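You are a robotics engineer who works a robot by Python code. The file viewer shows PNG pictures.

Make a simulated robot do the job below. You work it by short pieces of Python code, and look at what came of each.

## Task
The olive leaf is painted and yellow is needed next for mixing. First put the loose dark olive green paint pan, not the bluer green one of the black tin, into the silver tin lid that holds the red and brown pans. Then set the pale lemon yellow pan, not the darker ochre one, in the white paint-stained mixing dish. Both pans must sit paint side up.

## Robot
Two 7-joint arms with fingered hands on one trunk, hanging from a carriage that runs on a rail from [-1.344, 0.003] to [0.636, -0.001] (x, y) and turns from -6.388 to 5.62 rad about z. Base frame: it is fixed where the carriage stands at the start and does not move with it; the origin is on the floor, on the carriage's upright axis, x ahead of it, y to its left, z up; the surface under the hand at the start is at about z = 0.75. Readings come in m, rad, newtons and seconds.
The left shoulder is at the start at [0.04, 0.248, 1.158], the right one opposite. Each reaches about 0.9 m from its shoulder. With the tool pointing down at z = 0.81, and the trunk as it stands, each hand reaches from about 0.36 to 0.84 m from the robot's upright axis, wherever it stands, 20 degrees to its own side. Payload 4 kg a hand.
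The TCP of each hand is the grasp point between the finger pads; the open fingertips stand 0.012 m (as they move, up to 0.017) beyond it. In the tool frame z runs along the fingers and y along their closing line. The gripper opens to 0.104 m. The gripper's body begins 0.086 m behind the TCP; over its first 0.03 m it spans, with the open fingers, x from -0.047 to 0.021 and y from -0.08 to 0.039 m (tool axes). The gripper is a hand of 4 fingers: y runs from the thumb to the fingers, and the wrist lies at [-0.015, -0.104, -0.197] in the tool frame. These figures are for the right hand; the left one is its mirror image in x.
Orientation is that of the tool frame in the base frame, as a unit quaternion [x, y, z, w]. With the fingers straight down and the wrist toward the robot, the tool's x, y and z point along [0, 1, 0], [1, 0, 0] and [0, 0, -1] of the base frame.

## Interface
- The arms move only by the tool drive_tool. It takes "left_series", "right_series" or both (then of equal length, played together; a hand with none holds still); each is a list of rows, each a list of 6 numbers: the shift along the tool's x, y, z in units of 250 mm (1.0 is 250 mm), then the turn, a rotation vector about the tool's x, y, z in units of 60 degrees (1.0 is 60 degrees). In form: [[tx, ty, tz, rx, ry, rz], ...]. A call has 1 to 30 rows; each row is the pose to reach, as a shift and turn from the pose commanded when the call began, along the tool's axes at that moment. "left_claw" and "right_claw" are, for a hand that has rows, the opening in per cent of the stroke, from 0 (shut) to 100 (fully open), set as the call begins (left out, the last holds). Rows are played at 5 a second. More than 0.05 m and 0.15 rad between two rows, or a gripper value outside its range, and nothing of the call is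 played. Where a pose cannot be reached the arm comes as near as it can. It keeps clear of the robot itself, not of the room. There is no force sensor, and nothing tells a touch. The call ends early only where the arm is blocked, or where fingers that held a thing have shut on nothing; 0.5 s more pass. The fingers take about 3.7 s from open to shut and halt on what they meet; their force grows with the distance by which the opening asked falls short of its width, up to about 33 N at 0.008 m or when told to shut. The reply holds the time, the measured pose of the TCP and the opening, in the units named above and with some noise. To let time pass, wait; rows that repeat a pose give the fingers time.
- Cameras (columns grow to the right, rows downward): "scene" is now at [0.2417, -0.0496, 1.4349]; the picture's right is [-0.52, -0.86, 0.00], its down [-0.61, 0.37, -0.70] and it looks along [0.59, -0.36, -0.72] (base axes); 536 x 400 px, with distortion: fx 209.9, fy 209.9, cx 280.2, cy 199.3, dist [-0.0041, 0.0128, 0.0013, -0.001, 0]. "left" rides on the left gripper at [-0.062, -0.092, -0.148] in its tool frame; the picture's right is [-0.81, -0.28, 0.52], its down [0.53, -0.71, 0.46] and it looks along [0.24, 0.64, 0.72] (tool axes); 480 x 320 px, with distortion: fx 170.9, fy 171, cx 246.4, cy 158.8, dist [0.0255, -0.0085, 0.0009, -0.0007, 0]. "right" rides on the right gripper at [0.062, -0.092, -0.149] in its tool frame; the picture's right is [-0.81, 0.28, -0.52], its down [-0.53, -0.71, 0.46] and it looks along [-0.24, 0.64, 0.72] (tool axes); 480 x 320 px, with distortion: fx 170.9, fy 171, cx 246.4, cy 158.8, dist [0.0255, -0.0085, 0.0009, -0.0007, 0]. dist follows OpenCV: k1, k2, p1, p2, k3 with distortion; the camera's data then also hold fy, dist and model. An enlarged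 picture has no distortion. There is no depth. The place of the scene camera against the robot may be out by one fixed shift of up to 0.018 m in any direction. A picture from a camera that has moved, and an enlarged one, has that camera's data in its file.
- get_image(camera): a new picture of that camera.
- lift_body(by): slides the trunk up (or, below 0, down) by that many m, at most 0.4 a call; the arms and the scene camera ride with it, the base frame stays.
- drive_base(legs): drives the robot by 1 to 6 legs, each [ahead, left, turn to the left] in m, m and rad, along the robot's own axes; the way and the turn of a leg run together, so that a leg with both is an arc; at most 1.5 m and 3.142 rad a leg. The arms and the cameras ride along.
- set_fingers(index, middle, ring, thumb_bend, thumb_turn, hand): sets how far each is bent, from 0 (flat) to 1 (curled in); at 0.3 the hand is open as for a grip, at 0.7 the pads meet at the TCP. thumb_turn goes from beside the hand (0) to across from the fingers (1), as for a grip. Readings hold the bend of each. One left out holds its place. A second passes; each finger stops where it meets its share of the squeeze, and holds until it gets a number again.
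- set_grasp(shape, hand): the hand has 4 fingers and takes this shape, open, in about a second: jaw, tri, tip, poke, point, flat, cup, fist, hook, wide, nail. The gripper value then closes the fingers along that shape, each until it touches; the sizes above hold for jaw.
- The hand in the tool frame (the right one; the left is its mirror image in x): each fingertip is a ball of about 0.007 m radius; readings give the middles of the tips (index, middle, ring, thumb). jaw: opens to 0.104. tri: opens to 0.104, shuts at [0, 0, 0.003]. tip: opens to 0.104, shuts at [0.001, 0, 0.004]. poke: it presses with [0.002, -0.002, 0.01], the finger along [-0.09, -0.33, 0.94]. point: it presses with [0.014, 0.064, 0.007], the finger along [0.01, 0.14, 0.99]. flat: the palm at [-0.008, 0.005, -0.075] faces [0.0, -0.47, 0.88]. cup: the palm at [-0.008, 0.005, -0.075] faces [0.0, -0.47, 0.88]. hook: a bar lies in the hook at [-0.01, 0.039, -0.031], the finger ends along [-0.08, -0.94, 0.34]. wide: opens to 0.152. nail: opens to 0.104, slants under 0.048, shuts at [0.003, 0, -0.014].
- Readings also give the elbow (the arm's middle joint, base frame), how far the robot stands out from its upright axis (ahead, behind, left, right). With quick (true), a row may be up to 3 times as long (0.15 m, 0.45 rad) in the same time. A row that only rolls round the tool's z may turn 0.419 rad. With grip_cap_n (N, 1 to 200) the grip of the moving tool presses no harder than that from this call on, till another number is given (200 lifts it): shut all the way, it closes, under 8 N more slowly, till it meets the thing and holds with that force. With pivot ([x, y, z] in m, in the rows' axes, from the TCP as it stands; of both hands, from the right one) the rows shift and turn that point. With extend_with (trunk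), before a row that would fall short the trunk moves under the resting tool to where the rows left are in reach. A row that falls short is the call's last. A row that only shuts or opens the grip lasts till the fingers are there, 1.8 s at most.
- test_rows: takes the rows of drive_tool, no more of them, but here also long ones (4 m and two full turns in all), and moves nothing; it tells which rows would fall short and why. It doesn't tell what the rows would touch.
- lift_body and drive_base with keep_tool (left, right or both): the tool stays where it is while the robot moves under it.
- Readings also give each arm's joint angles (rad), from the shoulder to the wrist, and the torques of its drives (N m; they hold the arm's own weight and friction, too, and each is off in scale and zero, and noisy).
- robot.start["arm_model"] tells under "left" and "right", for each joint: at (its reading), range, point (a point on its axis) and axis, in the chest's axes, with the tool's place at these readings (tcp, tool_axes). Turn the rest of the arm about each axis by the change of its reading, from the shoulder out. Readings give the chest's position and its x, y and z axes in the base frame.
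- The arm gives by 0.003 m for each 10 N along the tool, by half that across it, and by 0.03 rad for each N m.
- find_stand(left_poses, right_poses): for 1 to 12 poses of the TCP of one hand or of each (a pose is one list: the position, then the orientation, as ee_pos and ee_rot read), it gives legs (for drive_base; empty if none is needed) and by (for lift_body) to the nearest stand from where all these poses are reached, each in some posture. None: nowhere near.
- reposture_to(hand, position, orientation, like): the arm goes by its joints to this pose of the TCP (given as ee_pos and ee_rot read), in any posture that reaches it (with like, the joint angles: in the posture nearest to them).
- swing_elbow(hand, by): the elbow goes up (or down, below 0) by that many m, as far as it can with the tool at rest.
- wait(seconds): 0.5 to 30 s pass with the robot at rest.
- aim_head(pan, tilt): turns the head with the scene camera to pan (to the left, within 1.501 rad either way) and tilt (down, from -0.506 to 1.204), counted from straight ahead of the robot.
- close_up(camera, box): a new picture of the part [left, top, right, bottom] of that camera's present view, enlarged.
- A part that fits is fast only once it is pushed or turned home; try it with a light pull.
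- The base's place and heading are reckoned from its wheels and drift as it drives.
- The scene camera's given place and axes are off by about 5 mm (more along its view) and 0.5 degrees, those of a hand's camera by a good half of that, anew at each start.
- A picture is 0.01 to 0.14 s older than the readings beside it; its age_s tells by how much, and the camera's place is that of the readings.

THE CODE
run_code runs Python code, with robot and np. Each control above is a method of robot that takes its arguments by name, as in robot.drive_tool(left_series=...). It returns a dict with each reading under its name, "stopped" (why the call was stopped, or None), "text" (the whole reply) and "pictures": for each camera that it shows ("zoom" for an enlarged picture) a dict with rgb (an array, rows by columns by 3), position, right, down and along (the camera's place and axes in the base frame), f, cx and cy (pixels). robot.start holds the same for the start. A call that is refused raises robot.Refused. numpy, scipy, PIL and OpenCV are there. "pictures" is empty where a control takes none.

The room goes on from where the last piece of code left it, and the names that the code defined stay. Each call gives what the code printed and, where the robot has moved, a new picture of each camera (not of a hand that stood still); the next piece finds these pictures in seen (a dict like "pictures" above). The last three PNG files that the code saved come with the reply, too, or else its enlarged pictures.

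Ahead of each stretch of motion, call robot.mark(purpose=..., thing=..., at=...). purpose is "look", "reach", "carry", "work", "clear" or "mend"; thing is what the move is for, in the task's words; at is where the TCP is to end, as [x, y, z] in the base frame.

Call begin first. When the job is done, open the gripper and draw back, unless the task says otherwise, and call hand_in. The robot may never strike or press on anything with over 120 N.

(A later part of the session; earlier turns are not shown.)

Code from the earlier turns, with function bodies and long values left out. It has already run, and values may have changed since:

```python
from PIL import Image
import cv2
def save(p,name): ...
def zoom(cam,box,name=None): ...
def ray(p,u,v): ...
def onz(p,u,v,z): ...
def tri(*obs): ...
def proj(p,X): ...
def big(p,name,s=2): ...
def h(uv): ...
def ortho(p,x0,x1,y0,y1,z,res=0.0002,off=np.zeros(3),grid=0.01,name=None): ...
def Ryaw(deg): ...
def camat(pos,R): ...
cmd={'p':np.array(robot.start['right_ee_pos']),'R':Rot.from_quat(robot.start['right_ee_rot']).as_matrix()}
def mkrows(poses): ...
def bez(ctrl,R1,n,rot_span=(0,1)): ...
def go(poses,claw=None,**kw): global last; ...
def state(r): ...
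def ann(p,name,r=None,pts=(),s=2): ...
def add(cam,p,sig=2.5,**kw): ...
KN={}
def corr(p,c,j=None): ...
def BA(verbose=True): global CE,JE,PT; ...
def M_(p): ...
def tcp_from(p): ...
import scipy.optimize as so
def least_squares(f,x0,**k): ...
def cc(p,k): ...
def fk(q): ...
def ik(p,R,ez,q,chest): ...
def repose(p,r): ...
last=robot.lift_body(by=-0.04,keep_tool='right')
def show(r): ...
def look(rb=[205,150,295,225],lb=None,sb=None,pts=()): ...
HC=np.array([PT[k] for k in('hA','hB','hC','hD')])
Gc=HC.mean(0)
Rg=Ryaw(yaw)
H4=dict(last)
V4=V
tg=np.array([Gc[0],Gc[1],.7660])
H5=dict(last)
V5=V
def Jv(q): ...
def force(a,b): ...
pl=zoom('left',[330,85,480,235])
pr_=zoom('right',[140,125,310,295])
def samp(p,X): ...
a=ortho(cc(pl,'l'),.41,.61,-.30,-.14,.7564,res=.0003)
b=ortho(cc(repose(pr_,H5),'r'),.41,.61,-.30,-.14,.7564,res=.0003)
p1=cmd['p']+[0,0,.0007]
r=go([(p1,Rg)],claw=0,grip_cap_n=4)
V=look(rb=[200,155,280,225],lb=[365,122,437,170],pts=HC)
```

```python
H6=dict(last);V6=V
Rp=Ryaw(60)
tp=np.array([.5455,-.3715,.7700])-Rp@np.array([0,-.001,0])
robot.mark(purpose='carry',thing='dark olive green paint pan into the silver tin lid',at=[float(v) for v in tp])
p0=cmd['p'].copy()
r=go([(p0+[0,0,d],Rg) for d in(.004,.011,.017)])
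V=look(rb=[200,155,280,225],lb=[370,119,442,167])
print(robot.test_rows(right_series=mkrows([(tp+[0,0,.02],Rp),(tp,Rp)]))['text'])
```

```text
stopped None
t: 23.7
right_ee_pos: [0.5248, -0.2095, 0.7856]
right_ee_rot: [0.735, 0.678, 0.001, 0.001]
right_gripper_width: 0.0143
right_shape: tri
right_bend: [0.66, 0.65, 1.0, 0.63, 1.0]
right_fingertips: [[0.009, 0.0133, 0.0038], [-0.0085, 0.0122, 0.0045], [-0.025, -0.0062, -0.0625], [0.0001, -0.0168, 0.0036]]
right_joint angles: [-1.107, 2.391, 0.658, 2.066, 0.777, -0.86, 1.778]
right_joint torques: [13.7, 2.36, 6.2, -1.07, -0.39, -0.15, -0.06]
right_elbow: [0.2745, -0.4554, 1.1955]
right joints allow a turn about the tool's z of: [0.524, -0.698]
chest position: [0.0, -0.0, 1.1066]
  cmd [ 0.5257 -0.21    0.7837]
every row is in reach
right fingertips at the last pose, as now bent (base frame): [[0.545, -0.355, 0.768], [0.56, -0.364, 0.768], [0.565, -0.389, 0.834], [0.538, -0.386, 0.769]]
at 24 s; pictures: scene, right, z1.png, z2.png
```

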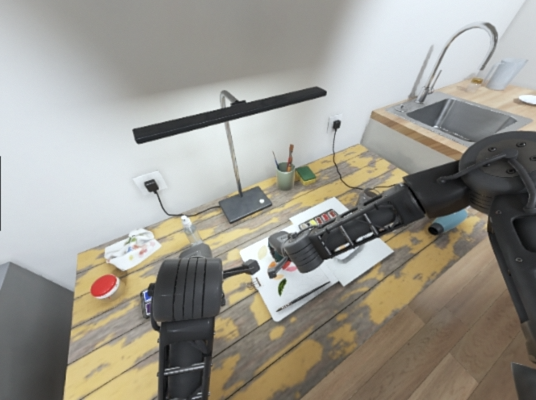

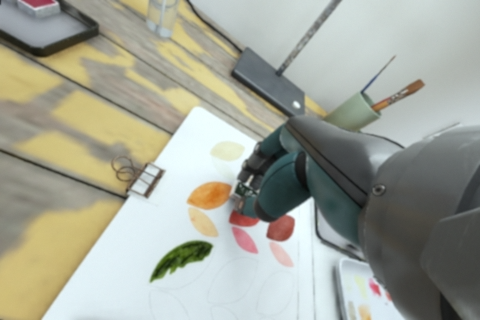

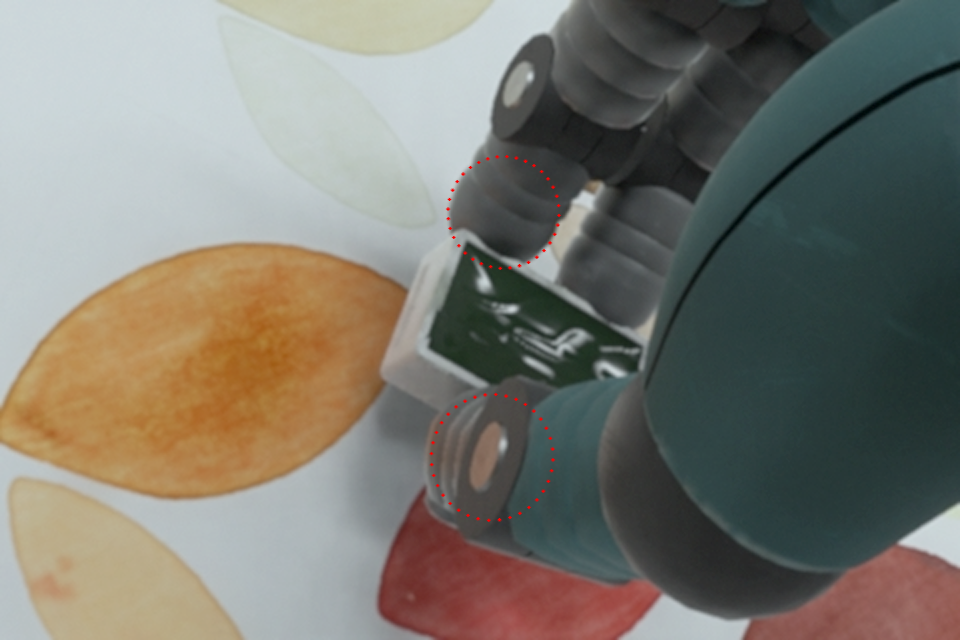

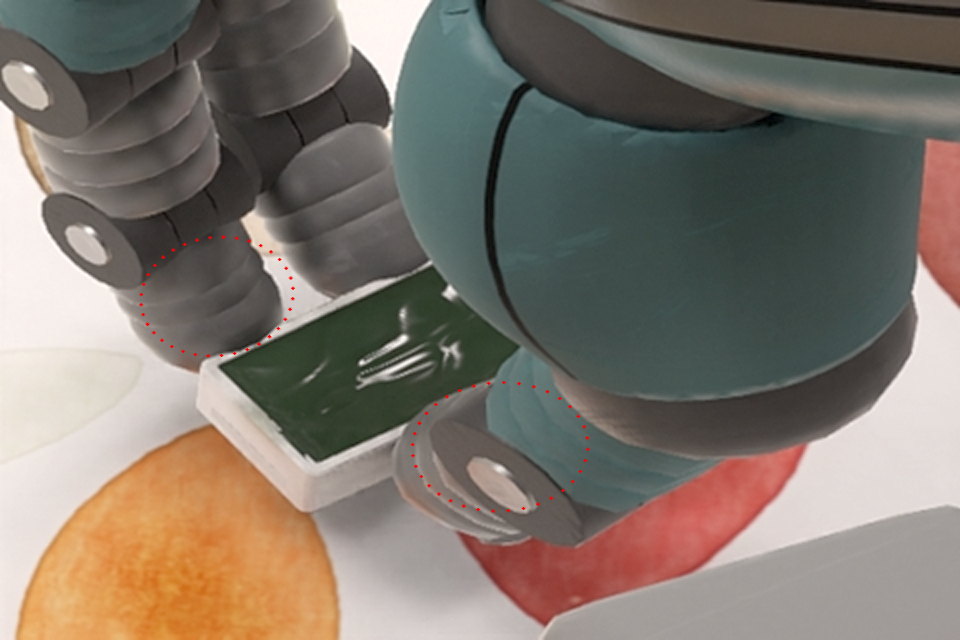

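```python
Rp=Ryaw(62)
tp=np.array([.5455,-.3712,.7700])-Rp@np.array([0,-.001,0])
p0=cmd['p'].copy()
ps_=bez([p0+[0.002,-.02,.016],tp+[-.002,.02,.032],tp+[0,0,.015]],Rp,16,(0,.92))
t=robot.test_rows(right_series=mkrows(ps_+[(tp,Rp)]))['text'];print(t)
if t.startswith('every'):
    r=go(ps_)
    V=look(rb=[185,135,305,255],lb=[420,52,480,112],sb=[292,208,342,246])
```

```text
every row is in reach
right fingertips at the last pose, as now bent (base frame): [[0.544, -0.355, 0.768], [0.56, -0.363, 0.768], [0.566, -0.388, 0.834], [0.538, -0.386, 0.769]]
stopped None
t: 27.4
right_ee_pos: [0.5452, -0.3702, 0.7879]
right_ee_rot: [0.241, 0.971, -0.002, 0.001]
right_gripper_width: 0.0143
right_shape: tri
right_bend: [0.66, 0.65, 1.0, 0.63, 1.0]
right_fingertips: [[0.009, 0.0133, 0.0038], [-0.0085, 0.0122, 0.0045], [-0.025, -0.0062, -0.0625], [0.0001, -0.0168, 0.0036]]
right_joint angles: [-0.93, 2.414, 0.099, 1.518, 0.246, 0.644, 1.302]
right_joint torques: [14.34, 6.93, 3.89, -3.88, 0.5, 0.18, -0.13]
right_elbow: [0.2559, -0.4599, 1.2273]
right joints allow a turn about the tool's z of: [2.793, -0.698]
chest position: [-0.0001, -0.0, 1.1074]
  cmd [ 0.546  -0.3703  0.785 ]
at 27 s; pictures: scene, right, z1.png, z2.png, z3.png
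```

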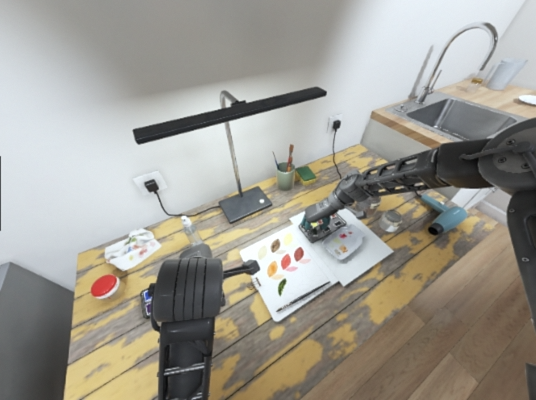

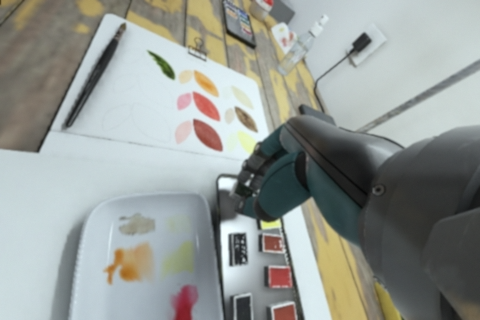

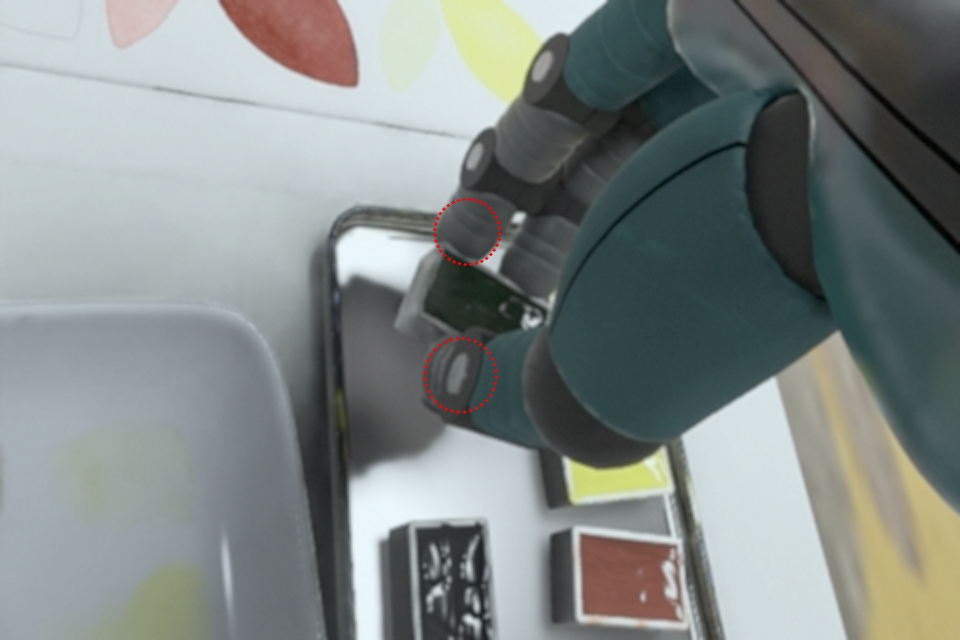

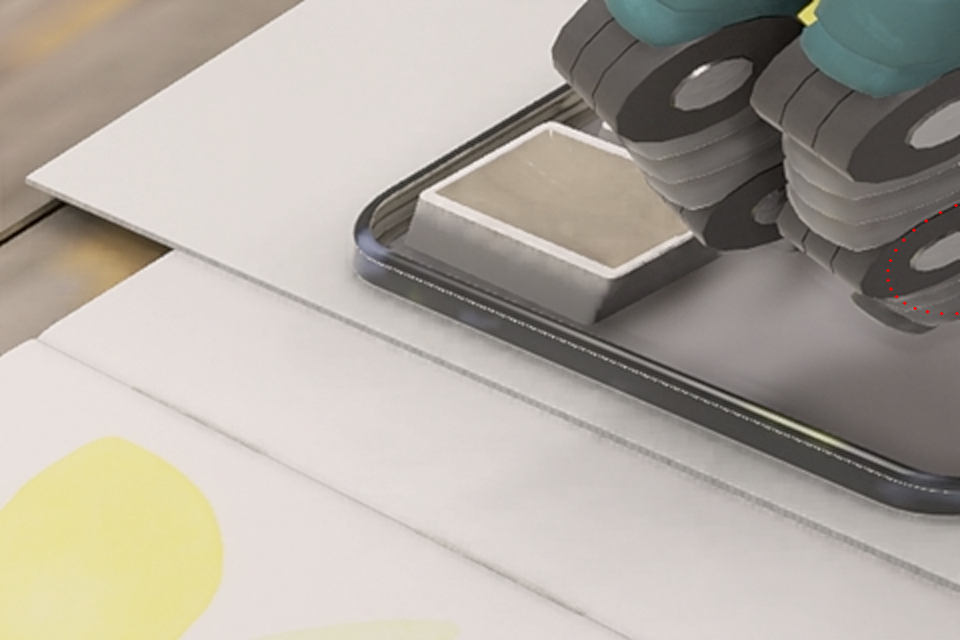

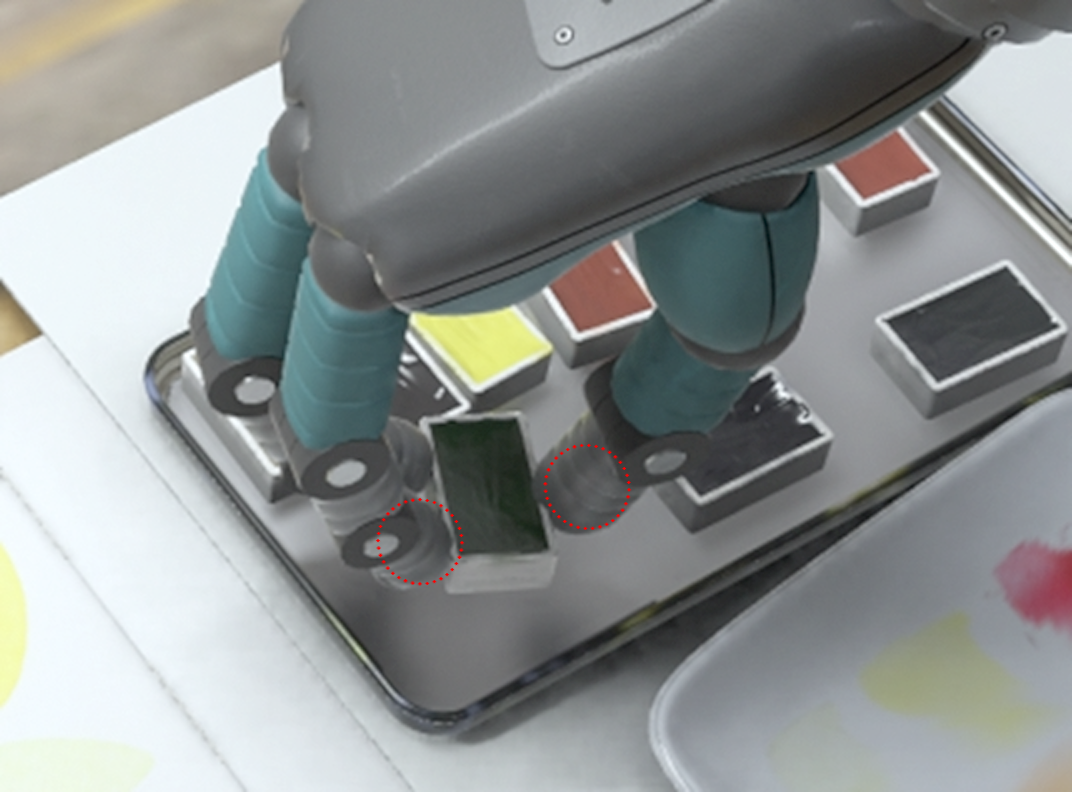

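```python
H7=dict(last);V7=V
l7=repose(zoom('right',[200,205,320,320]),H7);d7=repose(zoom('right',[60,185,240,320]),H7)
tp[2]=.7688
r=go(bez([tp],Rp,4));force(H7,r)
V=look(rb=[200,155,280,225],sb=[294,216,330,243])
ann(l7,'z2.png')
```

```text
stopped None
t: 28.5
right_ee_pos: [0.5455, -0.3708, 0.7713]
right_ee_rot: [0.241, 0.971, -0.002, 0.001]
right_gripper_width: 0.0136
right_shape: tri
right_bend: [0.65, 0.65, 1.0, 0.64, 1.0]
right_fingertips: [[0.009, 0.0133, 0.0038], [-0.0085, 0.0122, 0.0045], [-0.025, -0.0062, -0.0625], [0.0011, -0.0167, 0.0033]]
right_joint angles: [-0.986, 2.381, 0.154, 1.496, 0.194, 0.627, 1.318]
right_joint torques: [13.94, 6.44, 4.31, -3.62, 0.38, 0.02, -0.03]
right_elbow: [0.2548, -0.4716, 1.2155]
right joints allow a turn about the tool's z of: [2.618, -0.524]
chest position: [0.0001, -0.0001, 1.1075]
  cmd [ 0.546  -0.3703  0.7688]
dtau [-0.4  -0.49  0.42  0.26 -0.12 -0.16  0.1 ] per N up [-0.5066 -0.0674 -0.2756  0.1609 -0.0647 -0.0369 -0.0088] Fz 0.473449277142597 F [-0.4119 -0.5168  0.9347]
at 29 s; pictures: scene, right, z1.png, z3.png, z2.png
```

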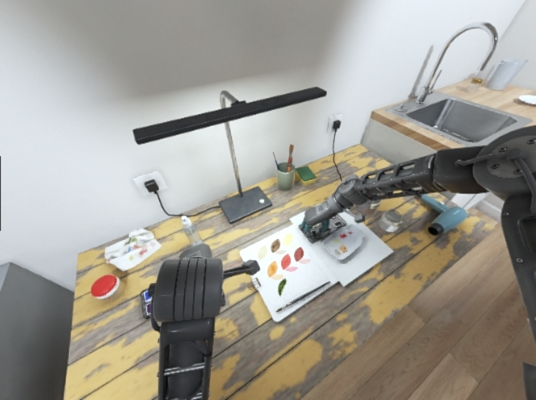

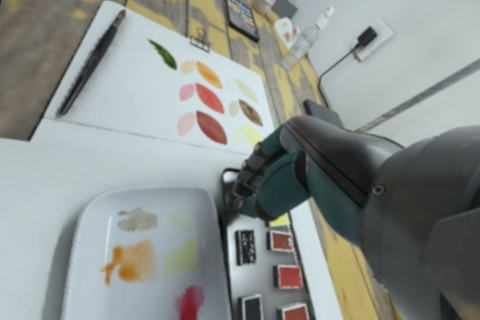

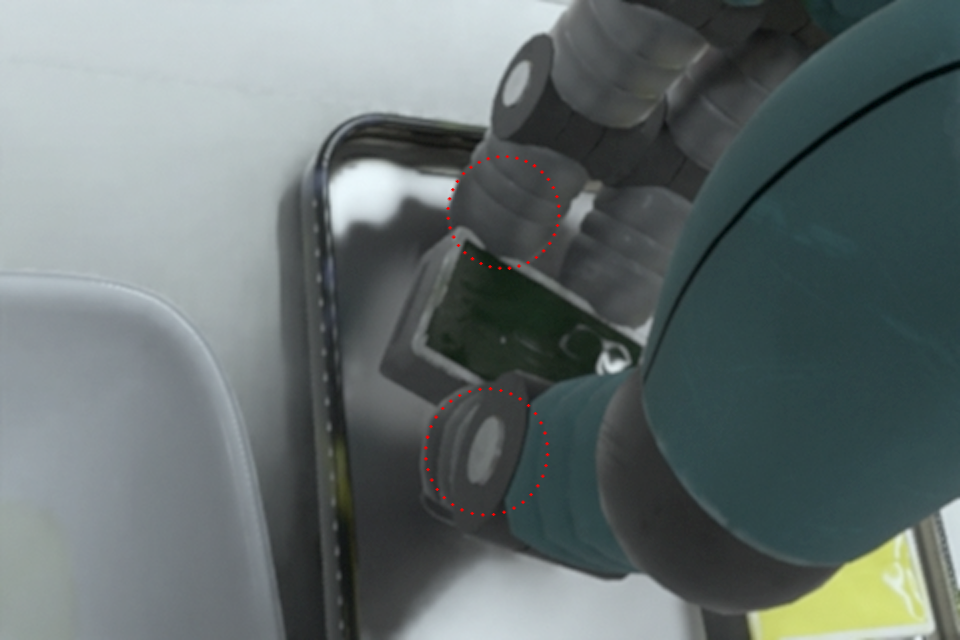

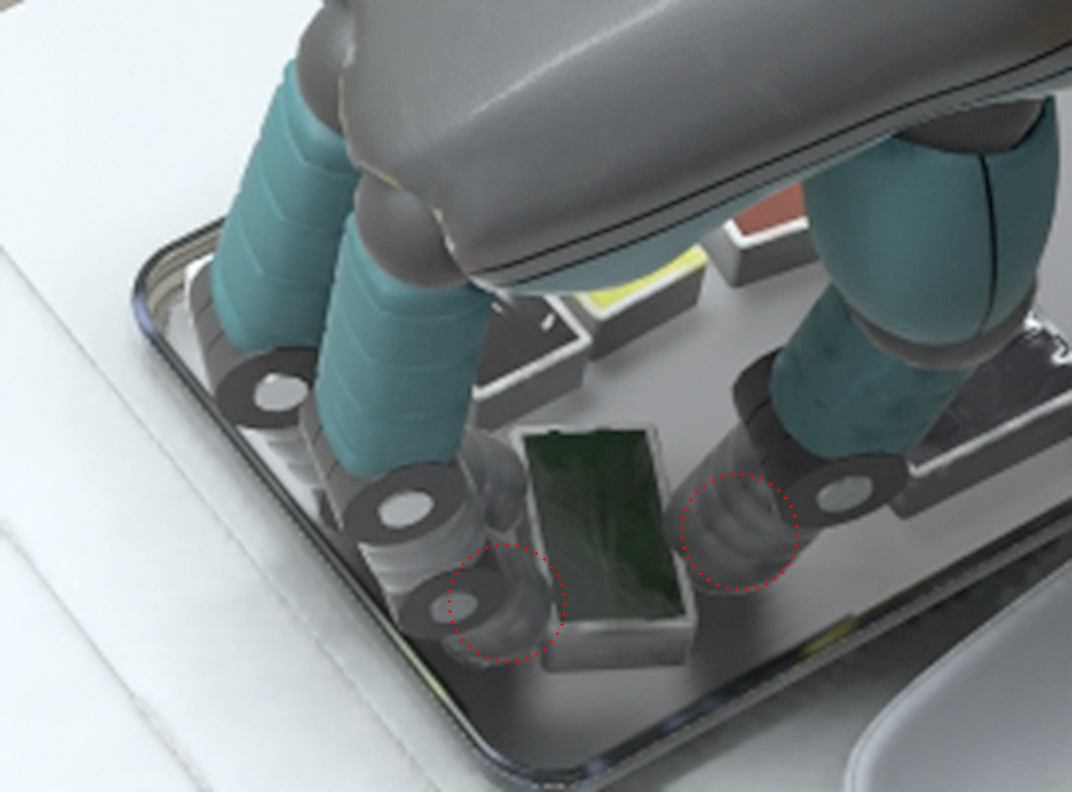

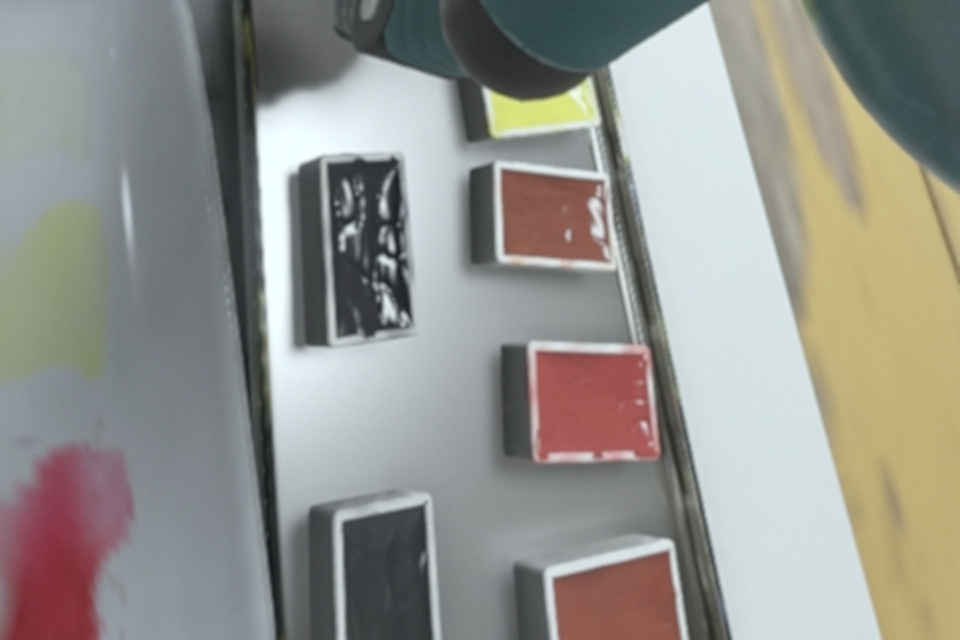

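```python
H8=dict(last);V8=V
up=np.array([.556,-.378,.812])
robot.mark(purpose='clear',thing='dark olive green paint pan',at=[float(v) for v in up])
r=go([(cmd['p'].copy(),Rp)],claw=22)
if r['right_gripper_width']>.0195:
    p0=cmd['p'].copy()
    ps_=[(p0+[0,0,d],Rp) for d in(.005,.013,.022)]+[(p0+[.003,-.002,.034],Ryaw(57)),(up,Ryaw(50))]
    r=go(ps_)
V=look(rb=[180,160,300,280],sb=[294,214,342,250])
```

```text
stopped None
t: 29.8
right_ee_pos: [0.5453, -0.3712, 0.7709]
right_ee_rot: [0.241, 0.971, -0.003, 0.001]
right_gripper_width: 0.0238
right_shape: tri
right_bend: [0.62, 0.62, 1.0, 0.6, 1.0]
right_fingertips: [[0.009, 0.0173, 0.0039], [-0.0085, 0.0168, 0.0033], [-0.025, -0.0062, -0.0625], [-0.0002, -0.0209, 0.0034]]
right_joint angles: [-0.986, 2.381, 0.152, 1.496, 0.194, 0.627, 1.318]
right_joint torques: [13.97, 6.35, 4.23, -3.32, 0.34, 0.2, -0.03]
right_elbow: [0.2548, -0.4716, 1.2155]
right joints allow a turn about the tool's z of: [2.618, -0.524]
chest position: [0.0001, -0.0001, 1.1074]
  cmd [ 0.546  -0.3703  0.7688]
stopped None
t: 31.3
right_ee_pos: [0.5557, -0.3789, 0.8122]
right_ee_rot: [0.341, 0.94, -0.002, 0.001]
right_gripper_width: 0.023
right_shape: tri
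right_bend: [0.61, 0.61, 0.95, 0.61, 1.0]
right_fingertips: [[0.009, 0.0176, 0.0038], [-0.0083, 0.0181, 0.0041], [-0.0259, -0.0071, -0.0554], [0.0003, -0.0194, 0.0032]]
right_joint angles: [-0.831, 2.407, 0.056, 1.583, 0.248, 0.524, 1.48]
right_joint torques: [14.23, 7.1, 4.55, -3.89, 0.45, 0.12, -0.03]
right_elbow: [0.2374, -0.4617, 1.2497]
right joints allow a turn about the tool's z of: [2.793, -1.047]
chest position: [0.0001, -0.0, 1.1074]
  cmd [ 0.556 -0.378  0.812]
at 31 s; pictures: scene, right, z1.png, z3.png
```

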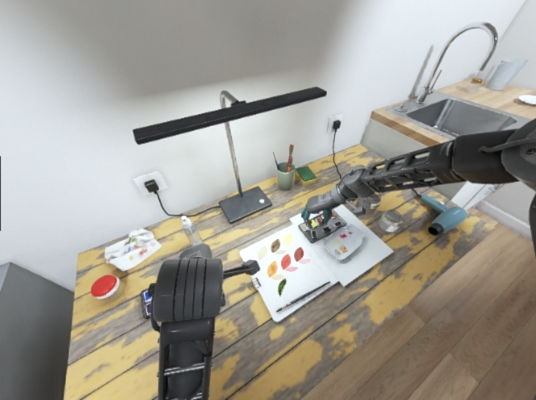

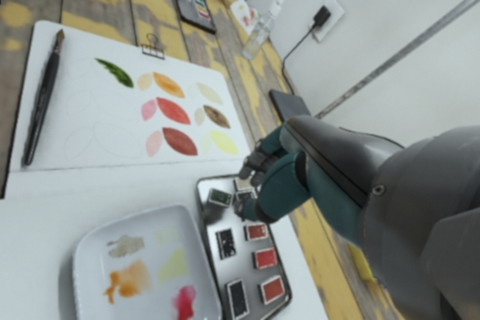

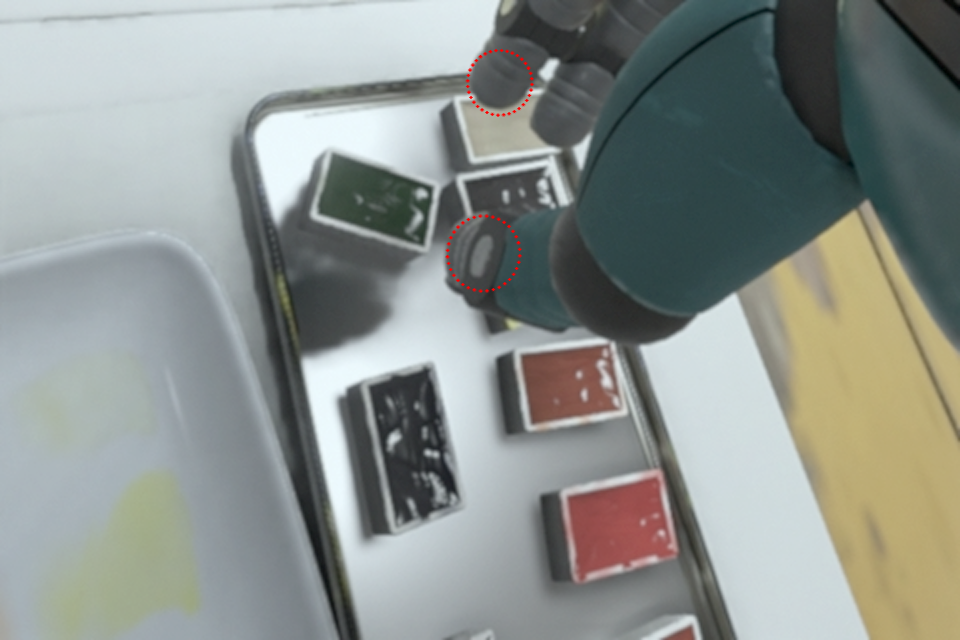

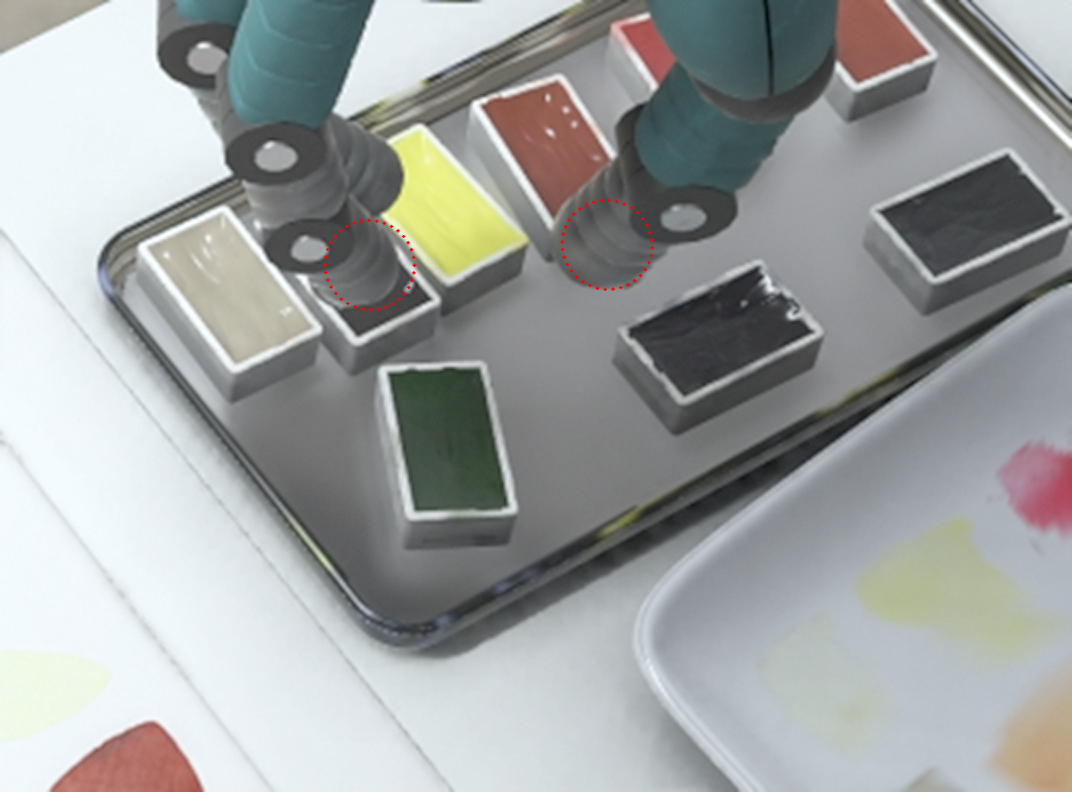

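```python
H9=dict(last);V9=V
Ry=Ryaw(1)
ty=np.array([.5830,-.3990,.786])
ps_=bez([[.578,-.396,.812],ty],Ry,14,(0,.9))
t=robot.test_rows(right_series=mkrows(ps_+[(ty+[-.01,0,-.019],Ry)]))['text'];print(t)
YC=[PT[k] for k in('yFL','yFR','yNL','yNR')]
if t.startswith('every'):
    robot.mark(purpose='reach',thing='pale lemon yellow pan',at=[.573,-.399,.77])
    r=robot.set_grasp(shape='tip',hand='right')
    r=go(ps_,claw=38,grip_cap_n=200)
    V=look(rb=[195,145,295,235],lb=[420,45,480,105],sb=[294,210,334,240],pts=YC)
```

```text
every row is in reach
right fingertips at the last pose, as now bent (base frame): [[0.591, -0.39, 0.765], [0.592, -0.407, 0.765], [0.567, -0.425, 0.825], [0.553, -0.4, 0.766]]
stopped None
t: 35.4
right_ee_pos: [0.5832, -0.3984, 0.788]
right_ee_rot: [0.699, 0.715, 0.002, 0.002]
right_gripper_width: 0.0379
right_shape: tip
right_bend: [0.54, 0.93, 0.95, 0.55, 1.0]
right_fingertips: [[-0.0001, 0.0264, 0.0041], [-0.0084, -0.0039, -0.0469], [-0.0247, -0.0074, -0.0552], [0.0005, -0.0279, 0.0026]]
right_joint angles: [-0.843, 2.508, 0.028, 1.731, 0.614, -0.108, 1.883]
right_joint torques: [14.05, 5.91, 3.89, -4.34, -0.15, -0.13, -0.12]
right_elbow: [0.2574, -0.4404, 1.2577]
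right joints allow a turn about the tool's z of: [1.571, -1.396]
chest position: [0.0, -0.0, 1.1074]
  cmd [ 0.583 -0.399  0.786]
at 35 s; pictures: scene, right, z1.png, z2.png, z3.png
```

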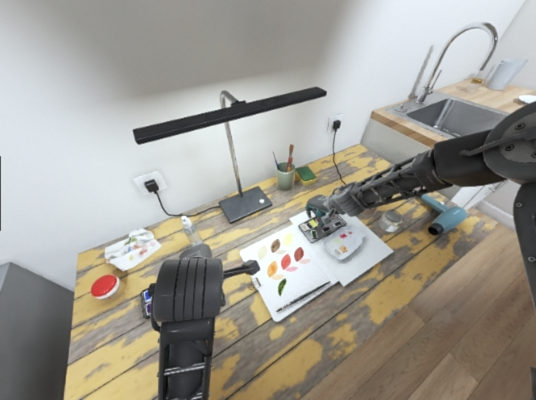

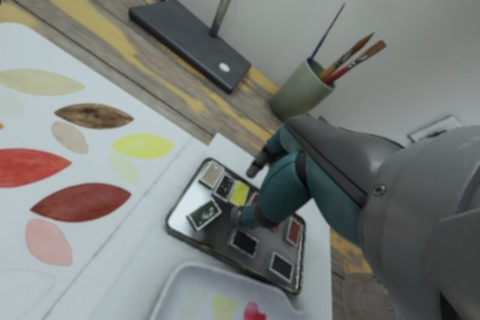

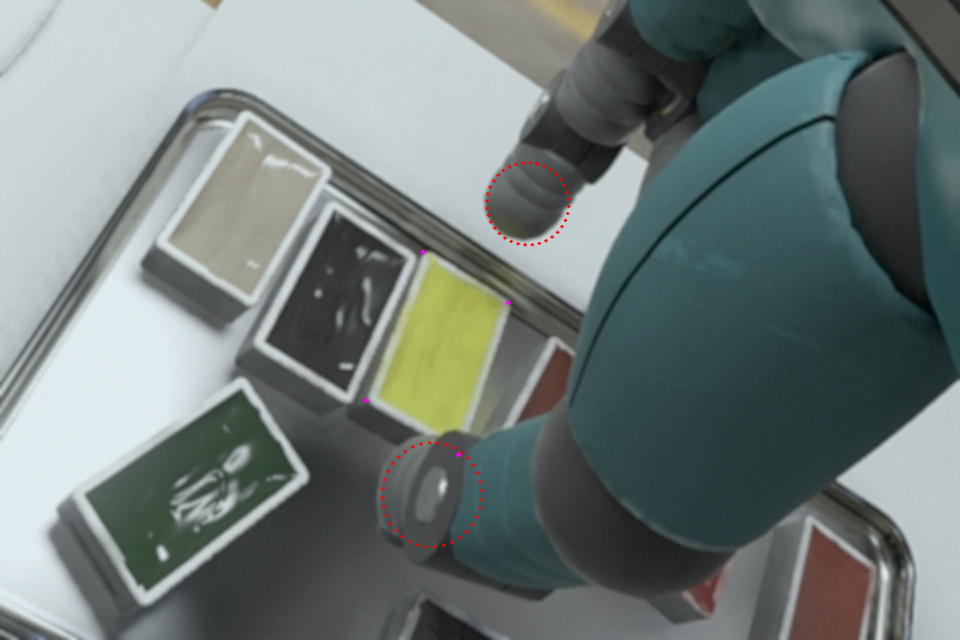

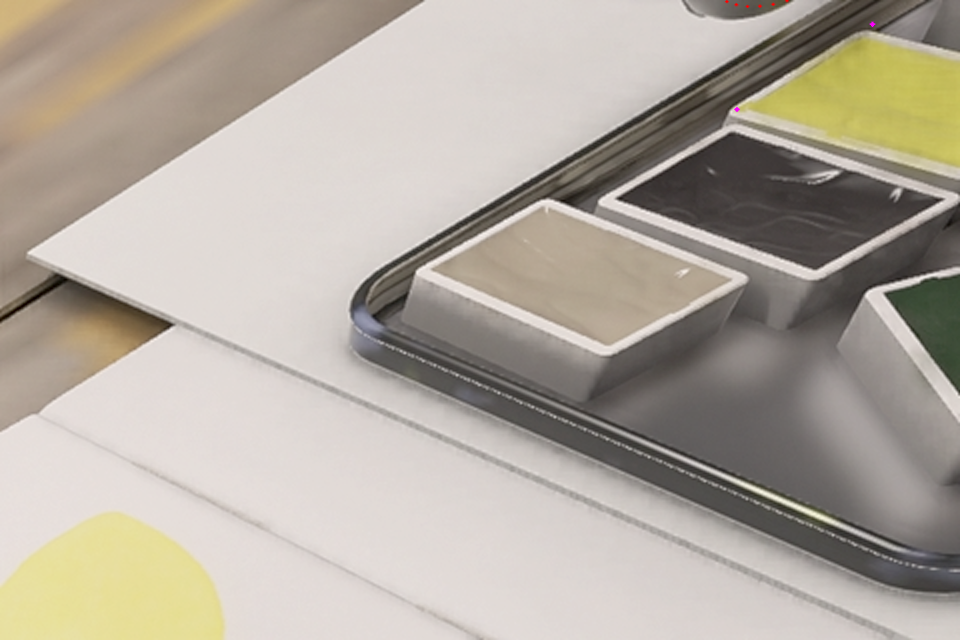

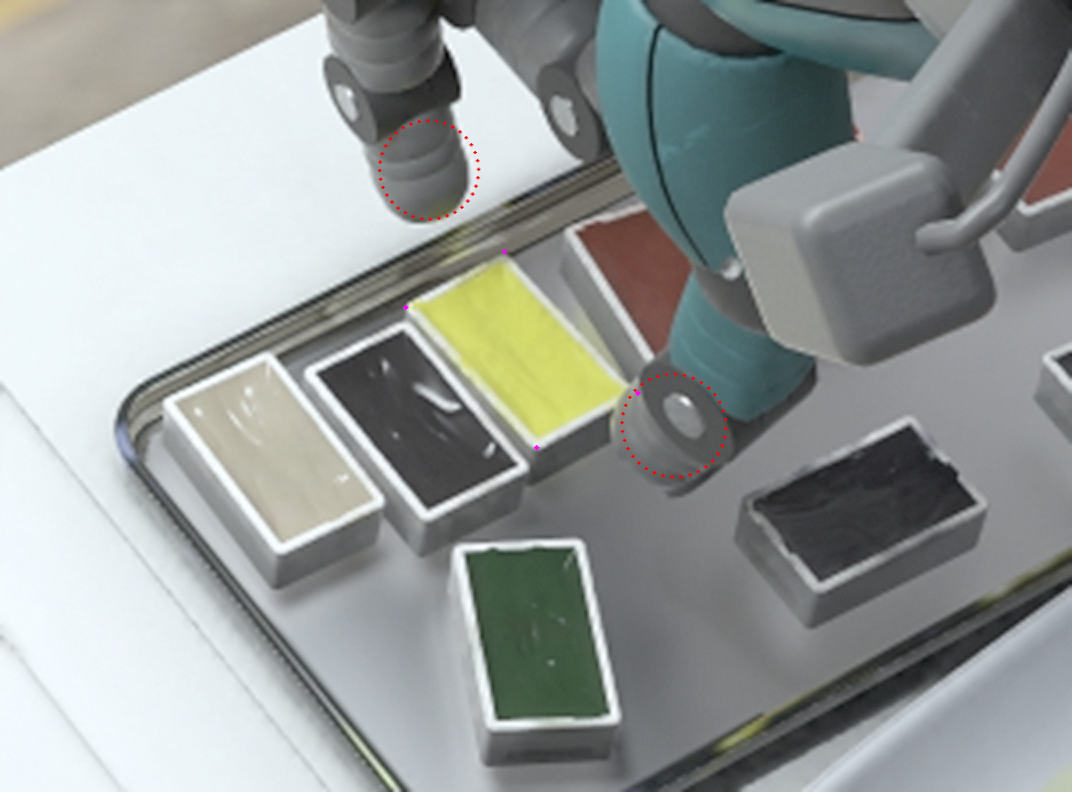

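```python
H10=dict(last);V10=V
l10=zoom('left',[440,25,480,65]);ann(l10,'z1.png')
add('r10',V['r'],2.5,yFL=(425,250),yFR=(512,301),yNL=(365,402),kFL=(332,200),kFR=(420,252),kNL=(252,343),kNR=(349,404),bFL=(246,110),bFR=(332,170),bNL=(155,243),bNR=(250,306),i10=(524,202),t10=(431,492),nA=(243,376),nB=(311,478),nC=(143,606),nD=(72,495))
add('s3',V['s'],2.5,yFL=(405,309),yFR=(503,255),yNL=(537,449),kFL=(303,373),kNL=(424,522),kNR=(528,464),bFL=(162,403),bFR=(268,351),bNL=(277,555),bNR=(384,499),i10=(424,178),t10=(668,432),nA=(452,543),nB=(584,538),nC=(621,724),nD=(485,730),d1=(741,501),d4=(819,593))
P,R,T=state(H10);KN['i10']=P+R@T[0];KN['t10']=P+R@T[3]
BA(False)
for k in('i10','t10','yFL','yFR','yNL','yNR','kFR','kNR','nA','nB','nC','d1','d4'):print(k,PT[k],KN.get(k,''))
print(cmd['p'])
```

```text
cost 55.28122014226447 505
{'s': array([-0.0029, -0.0089, -0.0155, -0.0059, -0.0018,  0.008 ]), 'l': array([-0.0013,  0.0025,  0.0066, -0.0038, -0.0018,  0.0003]), 'r': array([-0.0025, -0.0002, -0.0062, -0.0034, -0.0013,  0.0044])} {'l3': array([-0.    , -0.0002, -0.    ,  0.0005,  0.0001, -0.    ]), 'r0': array([-0.0001, -0.0003,  0.    ,  0.0007, -0.0003, -0.0003]), 'r1': array([-0.0001,  0.0004, -0.0003, -0.0008,  0.    ,  0.0006]), 'r10': array([-0.0002,  0.    ,  0.0002, -0.0001, -0.0002,  0.0001]), 'r2': array([-0.0001, -0.0001,  0.0001,  0.0001, -0.0001,  0.    ]), 'r3': array([ 0.0004,  0.    , -0.0001, -0.    ,  0.0005, -0.0003]), 's3': array([ 0.0001,  0.    ,  0.    ,  0.0002,  0.0001, -0.0005])}
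i10 [ 0.6094 -0.3974  0.7837] [ 0.6096 -0.3979  0.784 ]
t10 [ 0.5553 -0.3982  0.785 ] [ 0.5553 -0.3985  0.7852]
yFL [ 0.6008 -0.3892  0.7681] 
yFR [ 0.6014 -0.4074  0.7681] 
yNL [ 0.5711 -0.3898  0.7681] 
yNR [ 0.5713 -0.4079  0.7681] 
kFR [ 0.5979 -0.3876  0.7708] 
kNR [ 0.5694 -0.3873  0.7681] 
nA [ 0.5643 -0.3701  0.7683] 
nB [ 0.5557 -0.3864  0.768 ] 
nC [ 0.5296 -0.3722  0.7669] 
d1 [ 0.5494 -0.409   0.7681] 
d4 [ 0.5317 -0.4082  0.768 ] 
[ 0.583 -0.399  0.786]
at 35 s; pictures: z1.png
```

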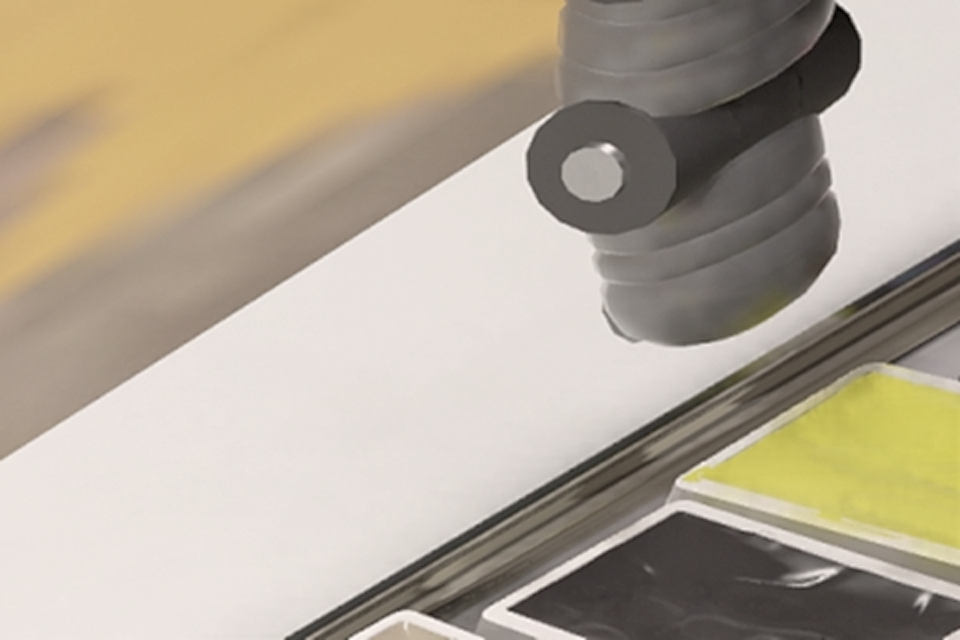

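```python
off=cmd['p']-PT['i10']
pts=[(.6092,.7805),(.6088,.776),(.6085,.7729),(.6062,.7718),(.6035,.7706),(.6012,.7688),(.5996,.7672),(.5992,.7656)]
ps_=[(np.array([x,-.3982,z])+off,Ry) for x,z in pts]
t=robot.test_rows(right_series=mkrows(ps_))['text'];print(t)
if t.startswith('every'):
    r=go(ps_);force(H10,r)
    V=look(rb=[200,150,290,230],lb=[440,35,480,75],sb=[296,214,332,241],pts=YC)
```

```text
every row is in reach
right fingertips at the last pose, as now bent (base frame): [[0.599, -0.4, 0.766], [0.569, -0.409, 0.817], [0.567, -0.425, 0.825], [0.545, -0.401, 0.766]]
stopped None
t: 37.5
right_ee_pos: [0.5776, -0.3997, 0.7748]
right_ee_rot: [0.698, 0.716, 0.006, 0.006]
right_gripper_width: 0.0422
right_shape: tip
right_bend: [0.53, 0.93, 0.95, 0.55, 1.0]
right_fingertips: [[0.0003, 0.0287, 0.0031], [-0.0084, -0.0039, -0.0469], [-0.0247, -0.0074, -0.0552], [0.0005, -0.0279, 0.0026]]
right_joint angles: [-0.871, 2.431, 0.075, 1.749, 0.564, -0.164, 1.857]
right_joint torques: [8.63, 4.67, 0.84, -0.8, 0.03, 0.05, -0.17]
right_elbow: [0.2509, -0.4569, 1.2422]
right joints allow a turn about the tool's z of: [1.396, -1.222]
chest position: [0.0014, -0.0008, 1.1068]
  cmd [ 0.5728 -0.3998  0.7679]
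dtau [-5.42 -1.24 -3.05  3.54  0.18  0.18 -0.05] per N up [-0.5365 -0.0974 -0.2623  0.221   0.0083  0.0189 -0.0092] Fz 11.111237553621638 F [ 4.553  -0.2323  7.2864]
at 37 s; pictures: scene, right, z1.png, z2.png, z3.png
```

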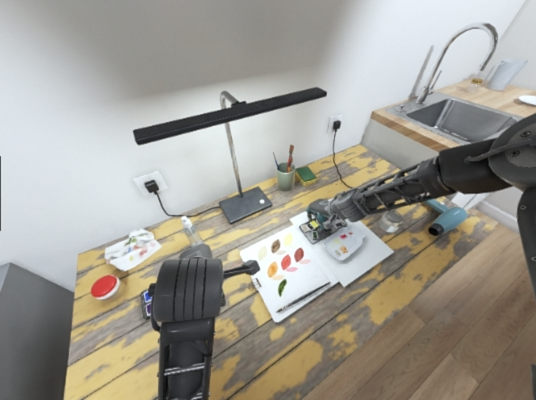

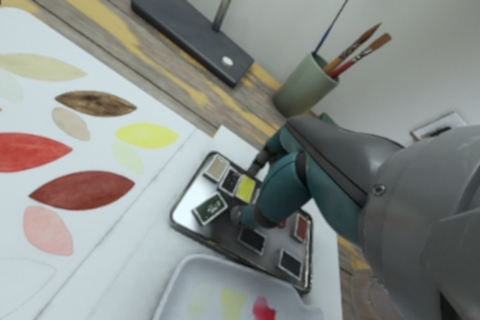

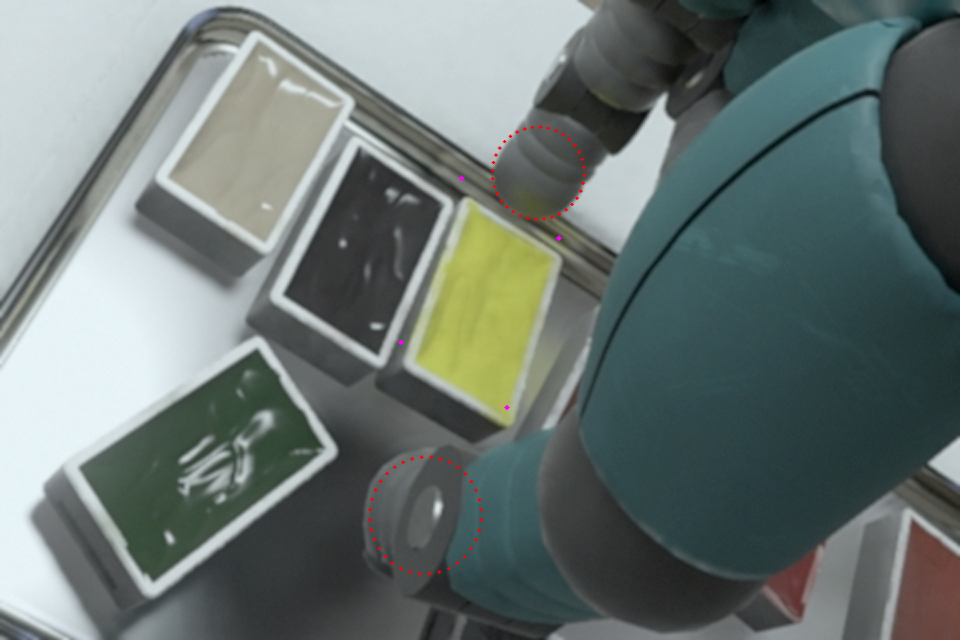

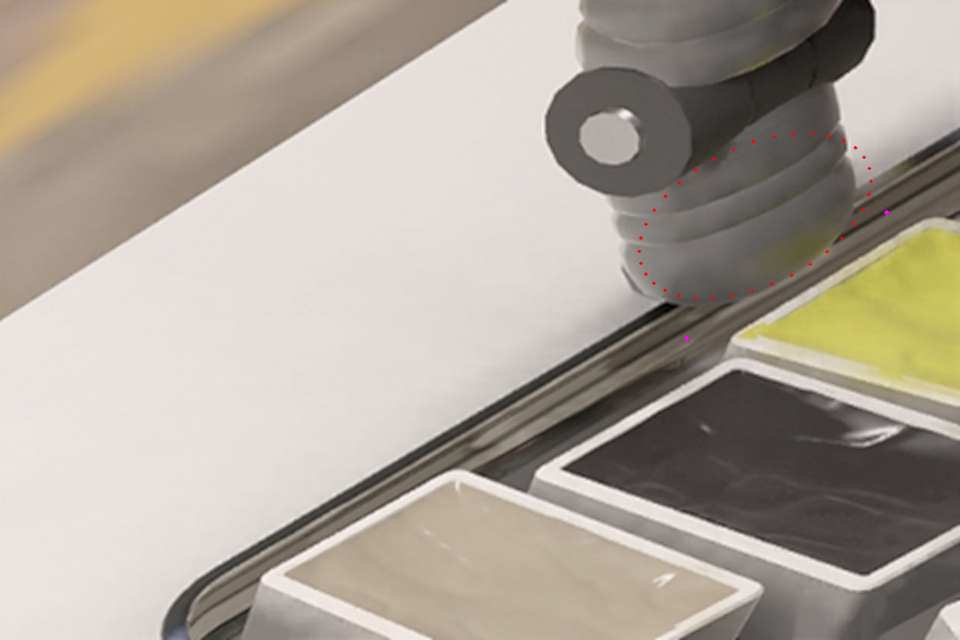

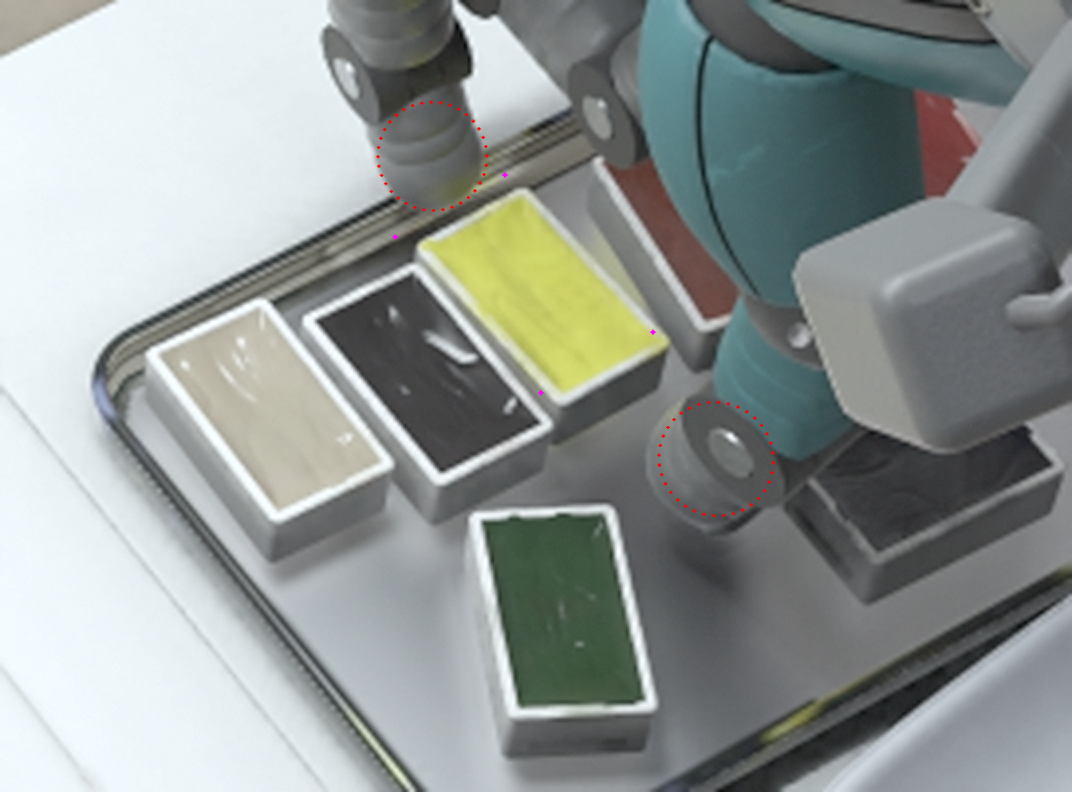

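```python
H11=dict(last);V11=V
def cs(p): return corr(p,CE['s'],JE['s3'])
def cl(p): return corr(p,CE['l'],JE['l3'])
S11=dict(yFL=(414,248),yFR=(523,186),yNL=(561,406),yNR=(671,341),kFL=(301,320),kNL=(439,488),bFL=(144,353),bNL=(275,524),nA=(469,511),nB=(615,504),d4=(873,570))
N={}
for k,v in S11.items():
    N[k]=onz(cs(V['s']),*h(v),.7681);print(k,N[k],N[k]-PT[k])
R11=dict(yFL=(464,194),yFR=(564,257),yNL=(401,364),yNR=(511,430),kFL=(354,136),kNL=(269,298),bFL=(253,29),bNL=(155,178),nA=(257,334),nB=(340,453))
def pnp(p,obs,X):
    def f(j): return np.r_[np.ravel([(proj(corr(p,CE['r'],j),X[k])-h(v))*2/2.5 for k,v in obs.items()]),j/np.r_[[.001]*3,[.003]*3]]
    s=so.least_squares(f,np.zeros(6),x_scale=.001);print('pnp',s.x,s.cost);return corr(p,CE['r'],s.x)
pr11=pnp(V['r'],R11,N)
print('index',tri((pr11,*h((538,177))),(cs(V['s']),*h((431,160)))),'thumb',tri((pr11,*h((424,513))),(cs(V['s']),*h((710,465)))))
P,R,T=state(H11);print(P+R@T[0],P+R@T[3])
print('DIP now',tri((cl(V['l']),*h((609,139))),(cs(V['s']),*h((346,78))),(pr11,*h((556,66)))),'before',tri((cl(l10),*h((592,175))),(cs(V10['s']),*h((346,103))),(cc(V10['r'],'r'),*h((540,106)))))
s11=zoom('scene',[280,195,400,290]);ann(s11,'z2.png')
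ims=[ortho(p,.555,.625,-.42,-.335,.765,res=.00014,grid=.01) for p in(cs(V['s']),pr11)]
Image.fromarray(np.hstack(ims)).save('z1.png')
```

```text
yFL [ 0.598  -0.3902  0.7681] [-0.0028 -0.001   0.    ]
yFR [ 0.5987 -0.4083  0.7681] [-0.0027 -0.0009  0.    ]
yNL [ 0.5683 -0.3908  0.7681] [-0.0028 -0.001  -0.    ]
yNR [ 0.5689 -0.409   0.7681] [-0.0024 -0.0011  0.    ]
kFL [ 0.5964 -0.371   0.7681] [-0.003  -0.0007  0.0001]
kNL [ 0.5663 -0.3701  0.7681] [-0.0033 -0.0009  0.0001]
bFL [ 0.6027 -0.3509  0.7681] [-0.0028 -0.0007  0.0001]
bNL [ 0.5727 -0.3495  0.7681] [-0.0031 -0.0008  0.    ]
nA [ 0.5616 -0.3712  0.7681] [-0.0028 -0.0011 -0.0002]
nB [ 0.5529 -0.3873  0.7681] [-0.0029 -0.0009  0.0001]
d4 [ 0.5284 -0.4082  0.7681] [-0.0033  0.      0.0001]
pnp [-0.0001 -0.0001  0.0002  0.0004 -0.0006 -0.0006] 3.4373102311290347
index (array([ 0.6067, -0.3992,  0.7709]), [3.219878337367772e-05, 3.219878337368018e-05]) thumb (array([ 0.5509, -0.4004,  0.7693]), [0.00017457606632480526, 0.0001745760663249702])
[ 0.6063 -0.3987  0.7722] [ 0.5497 -0.3999  0.7717]
DIP now (array([ 0.6155, -0.3906,  0.7841]), [5.677969003017912e-06, 2.650236323734757e-05, 3.0462845585503047e-05]) before (array([ 0.6198, -0.3899,  0.7947]), [0.00021049200137163585, 0.0003636927409960731, 0.00020784777779486691])
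at 37 s; pictures: z2.png, z1.png
```

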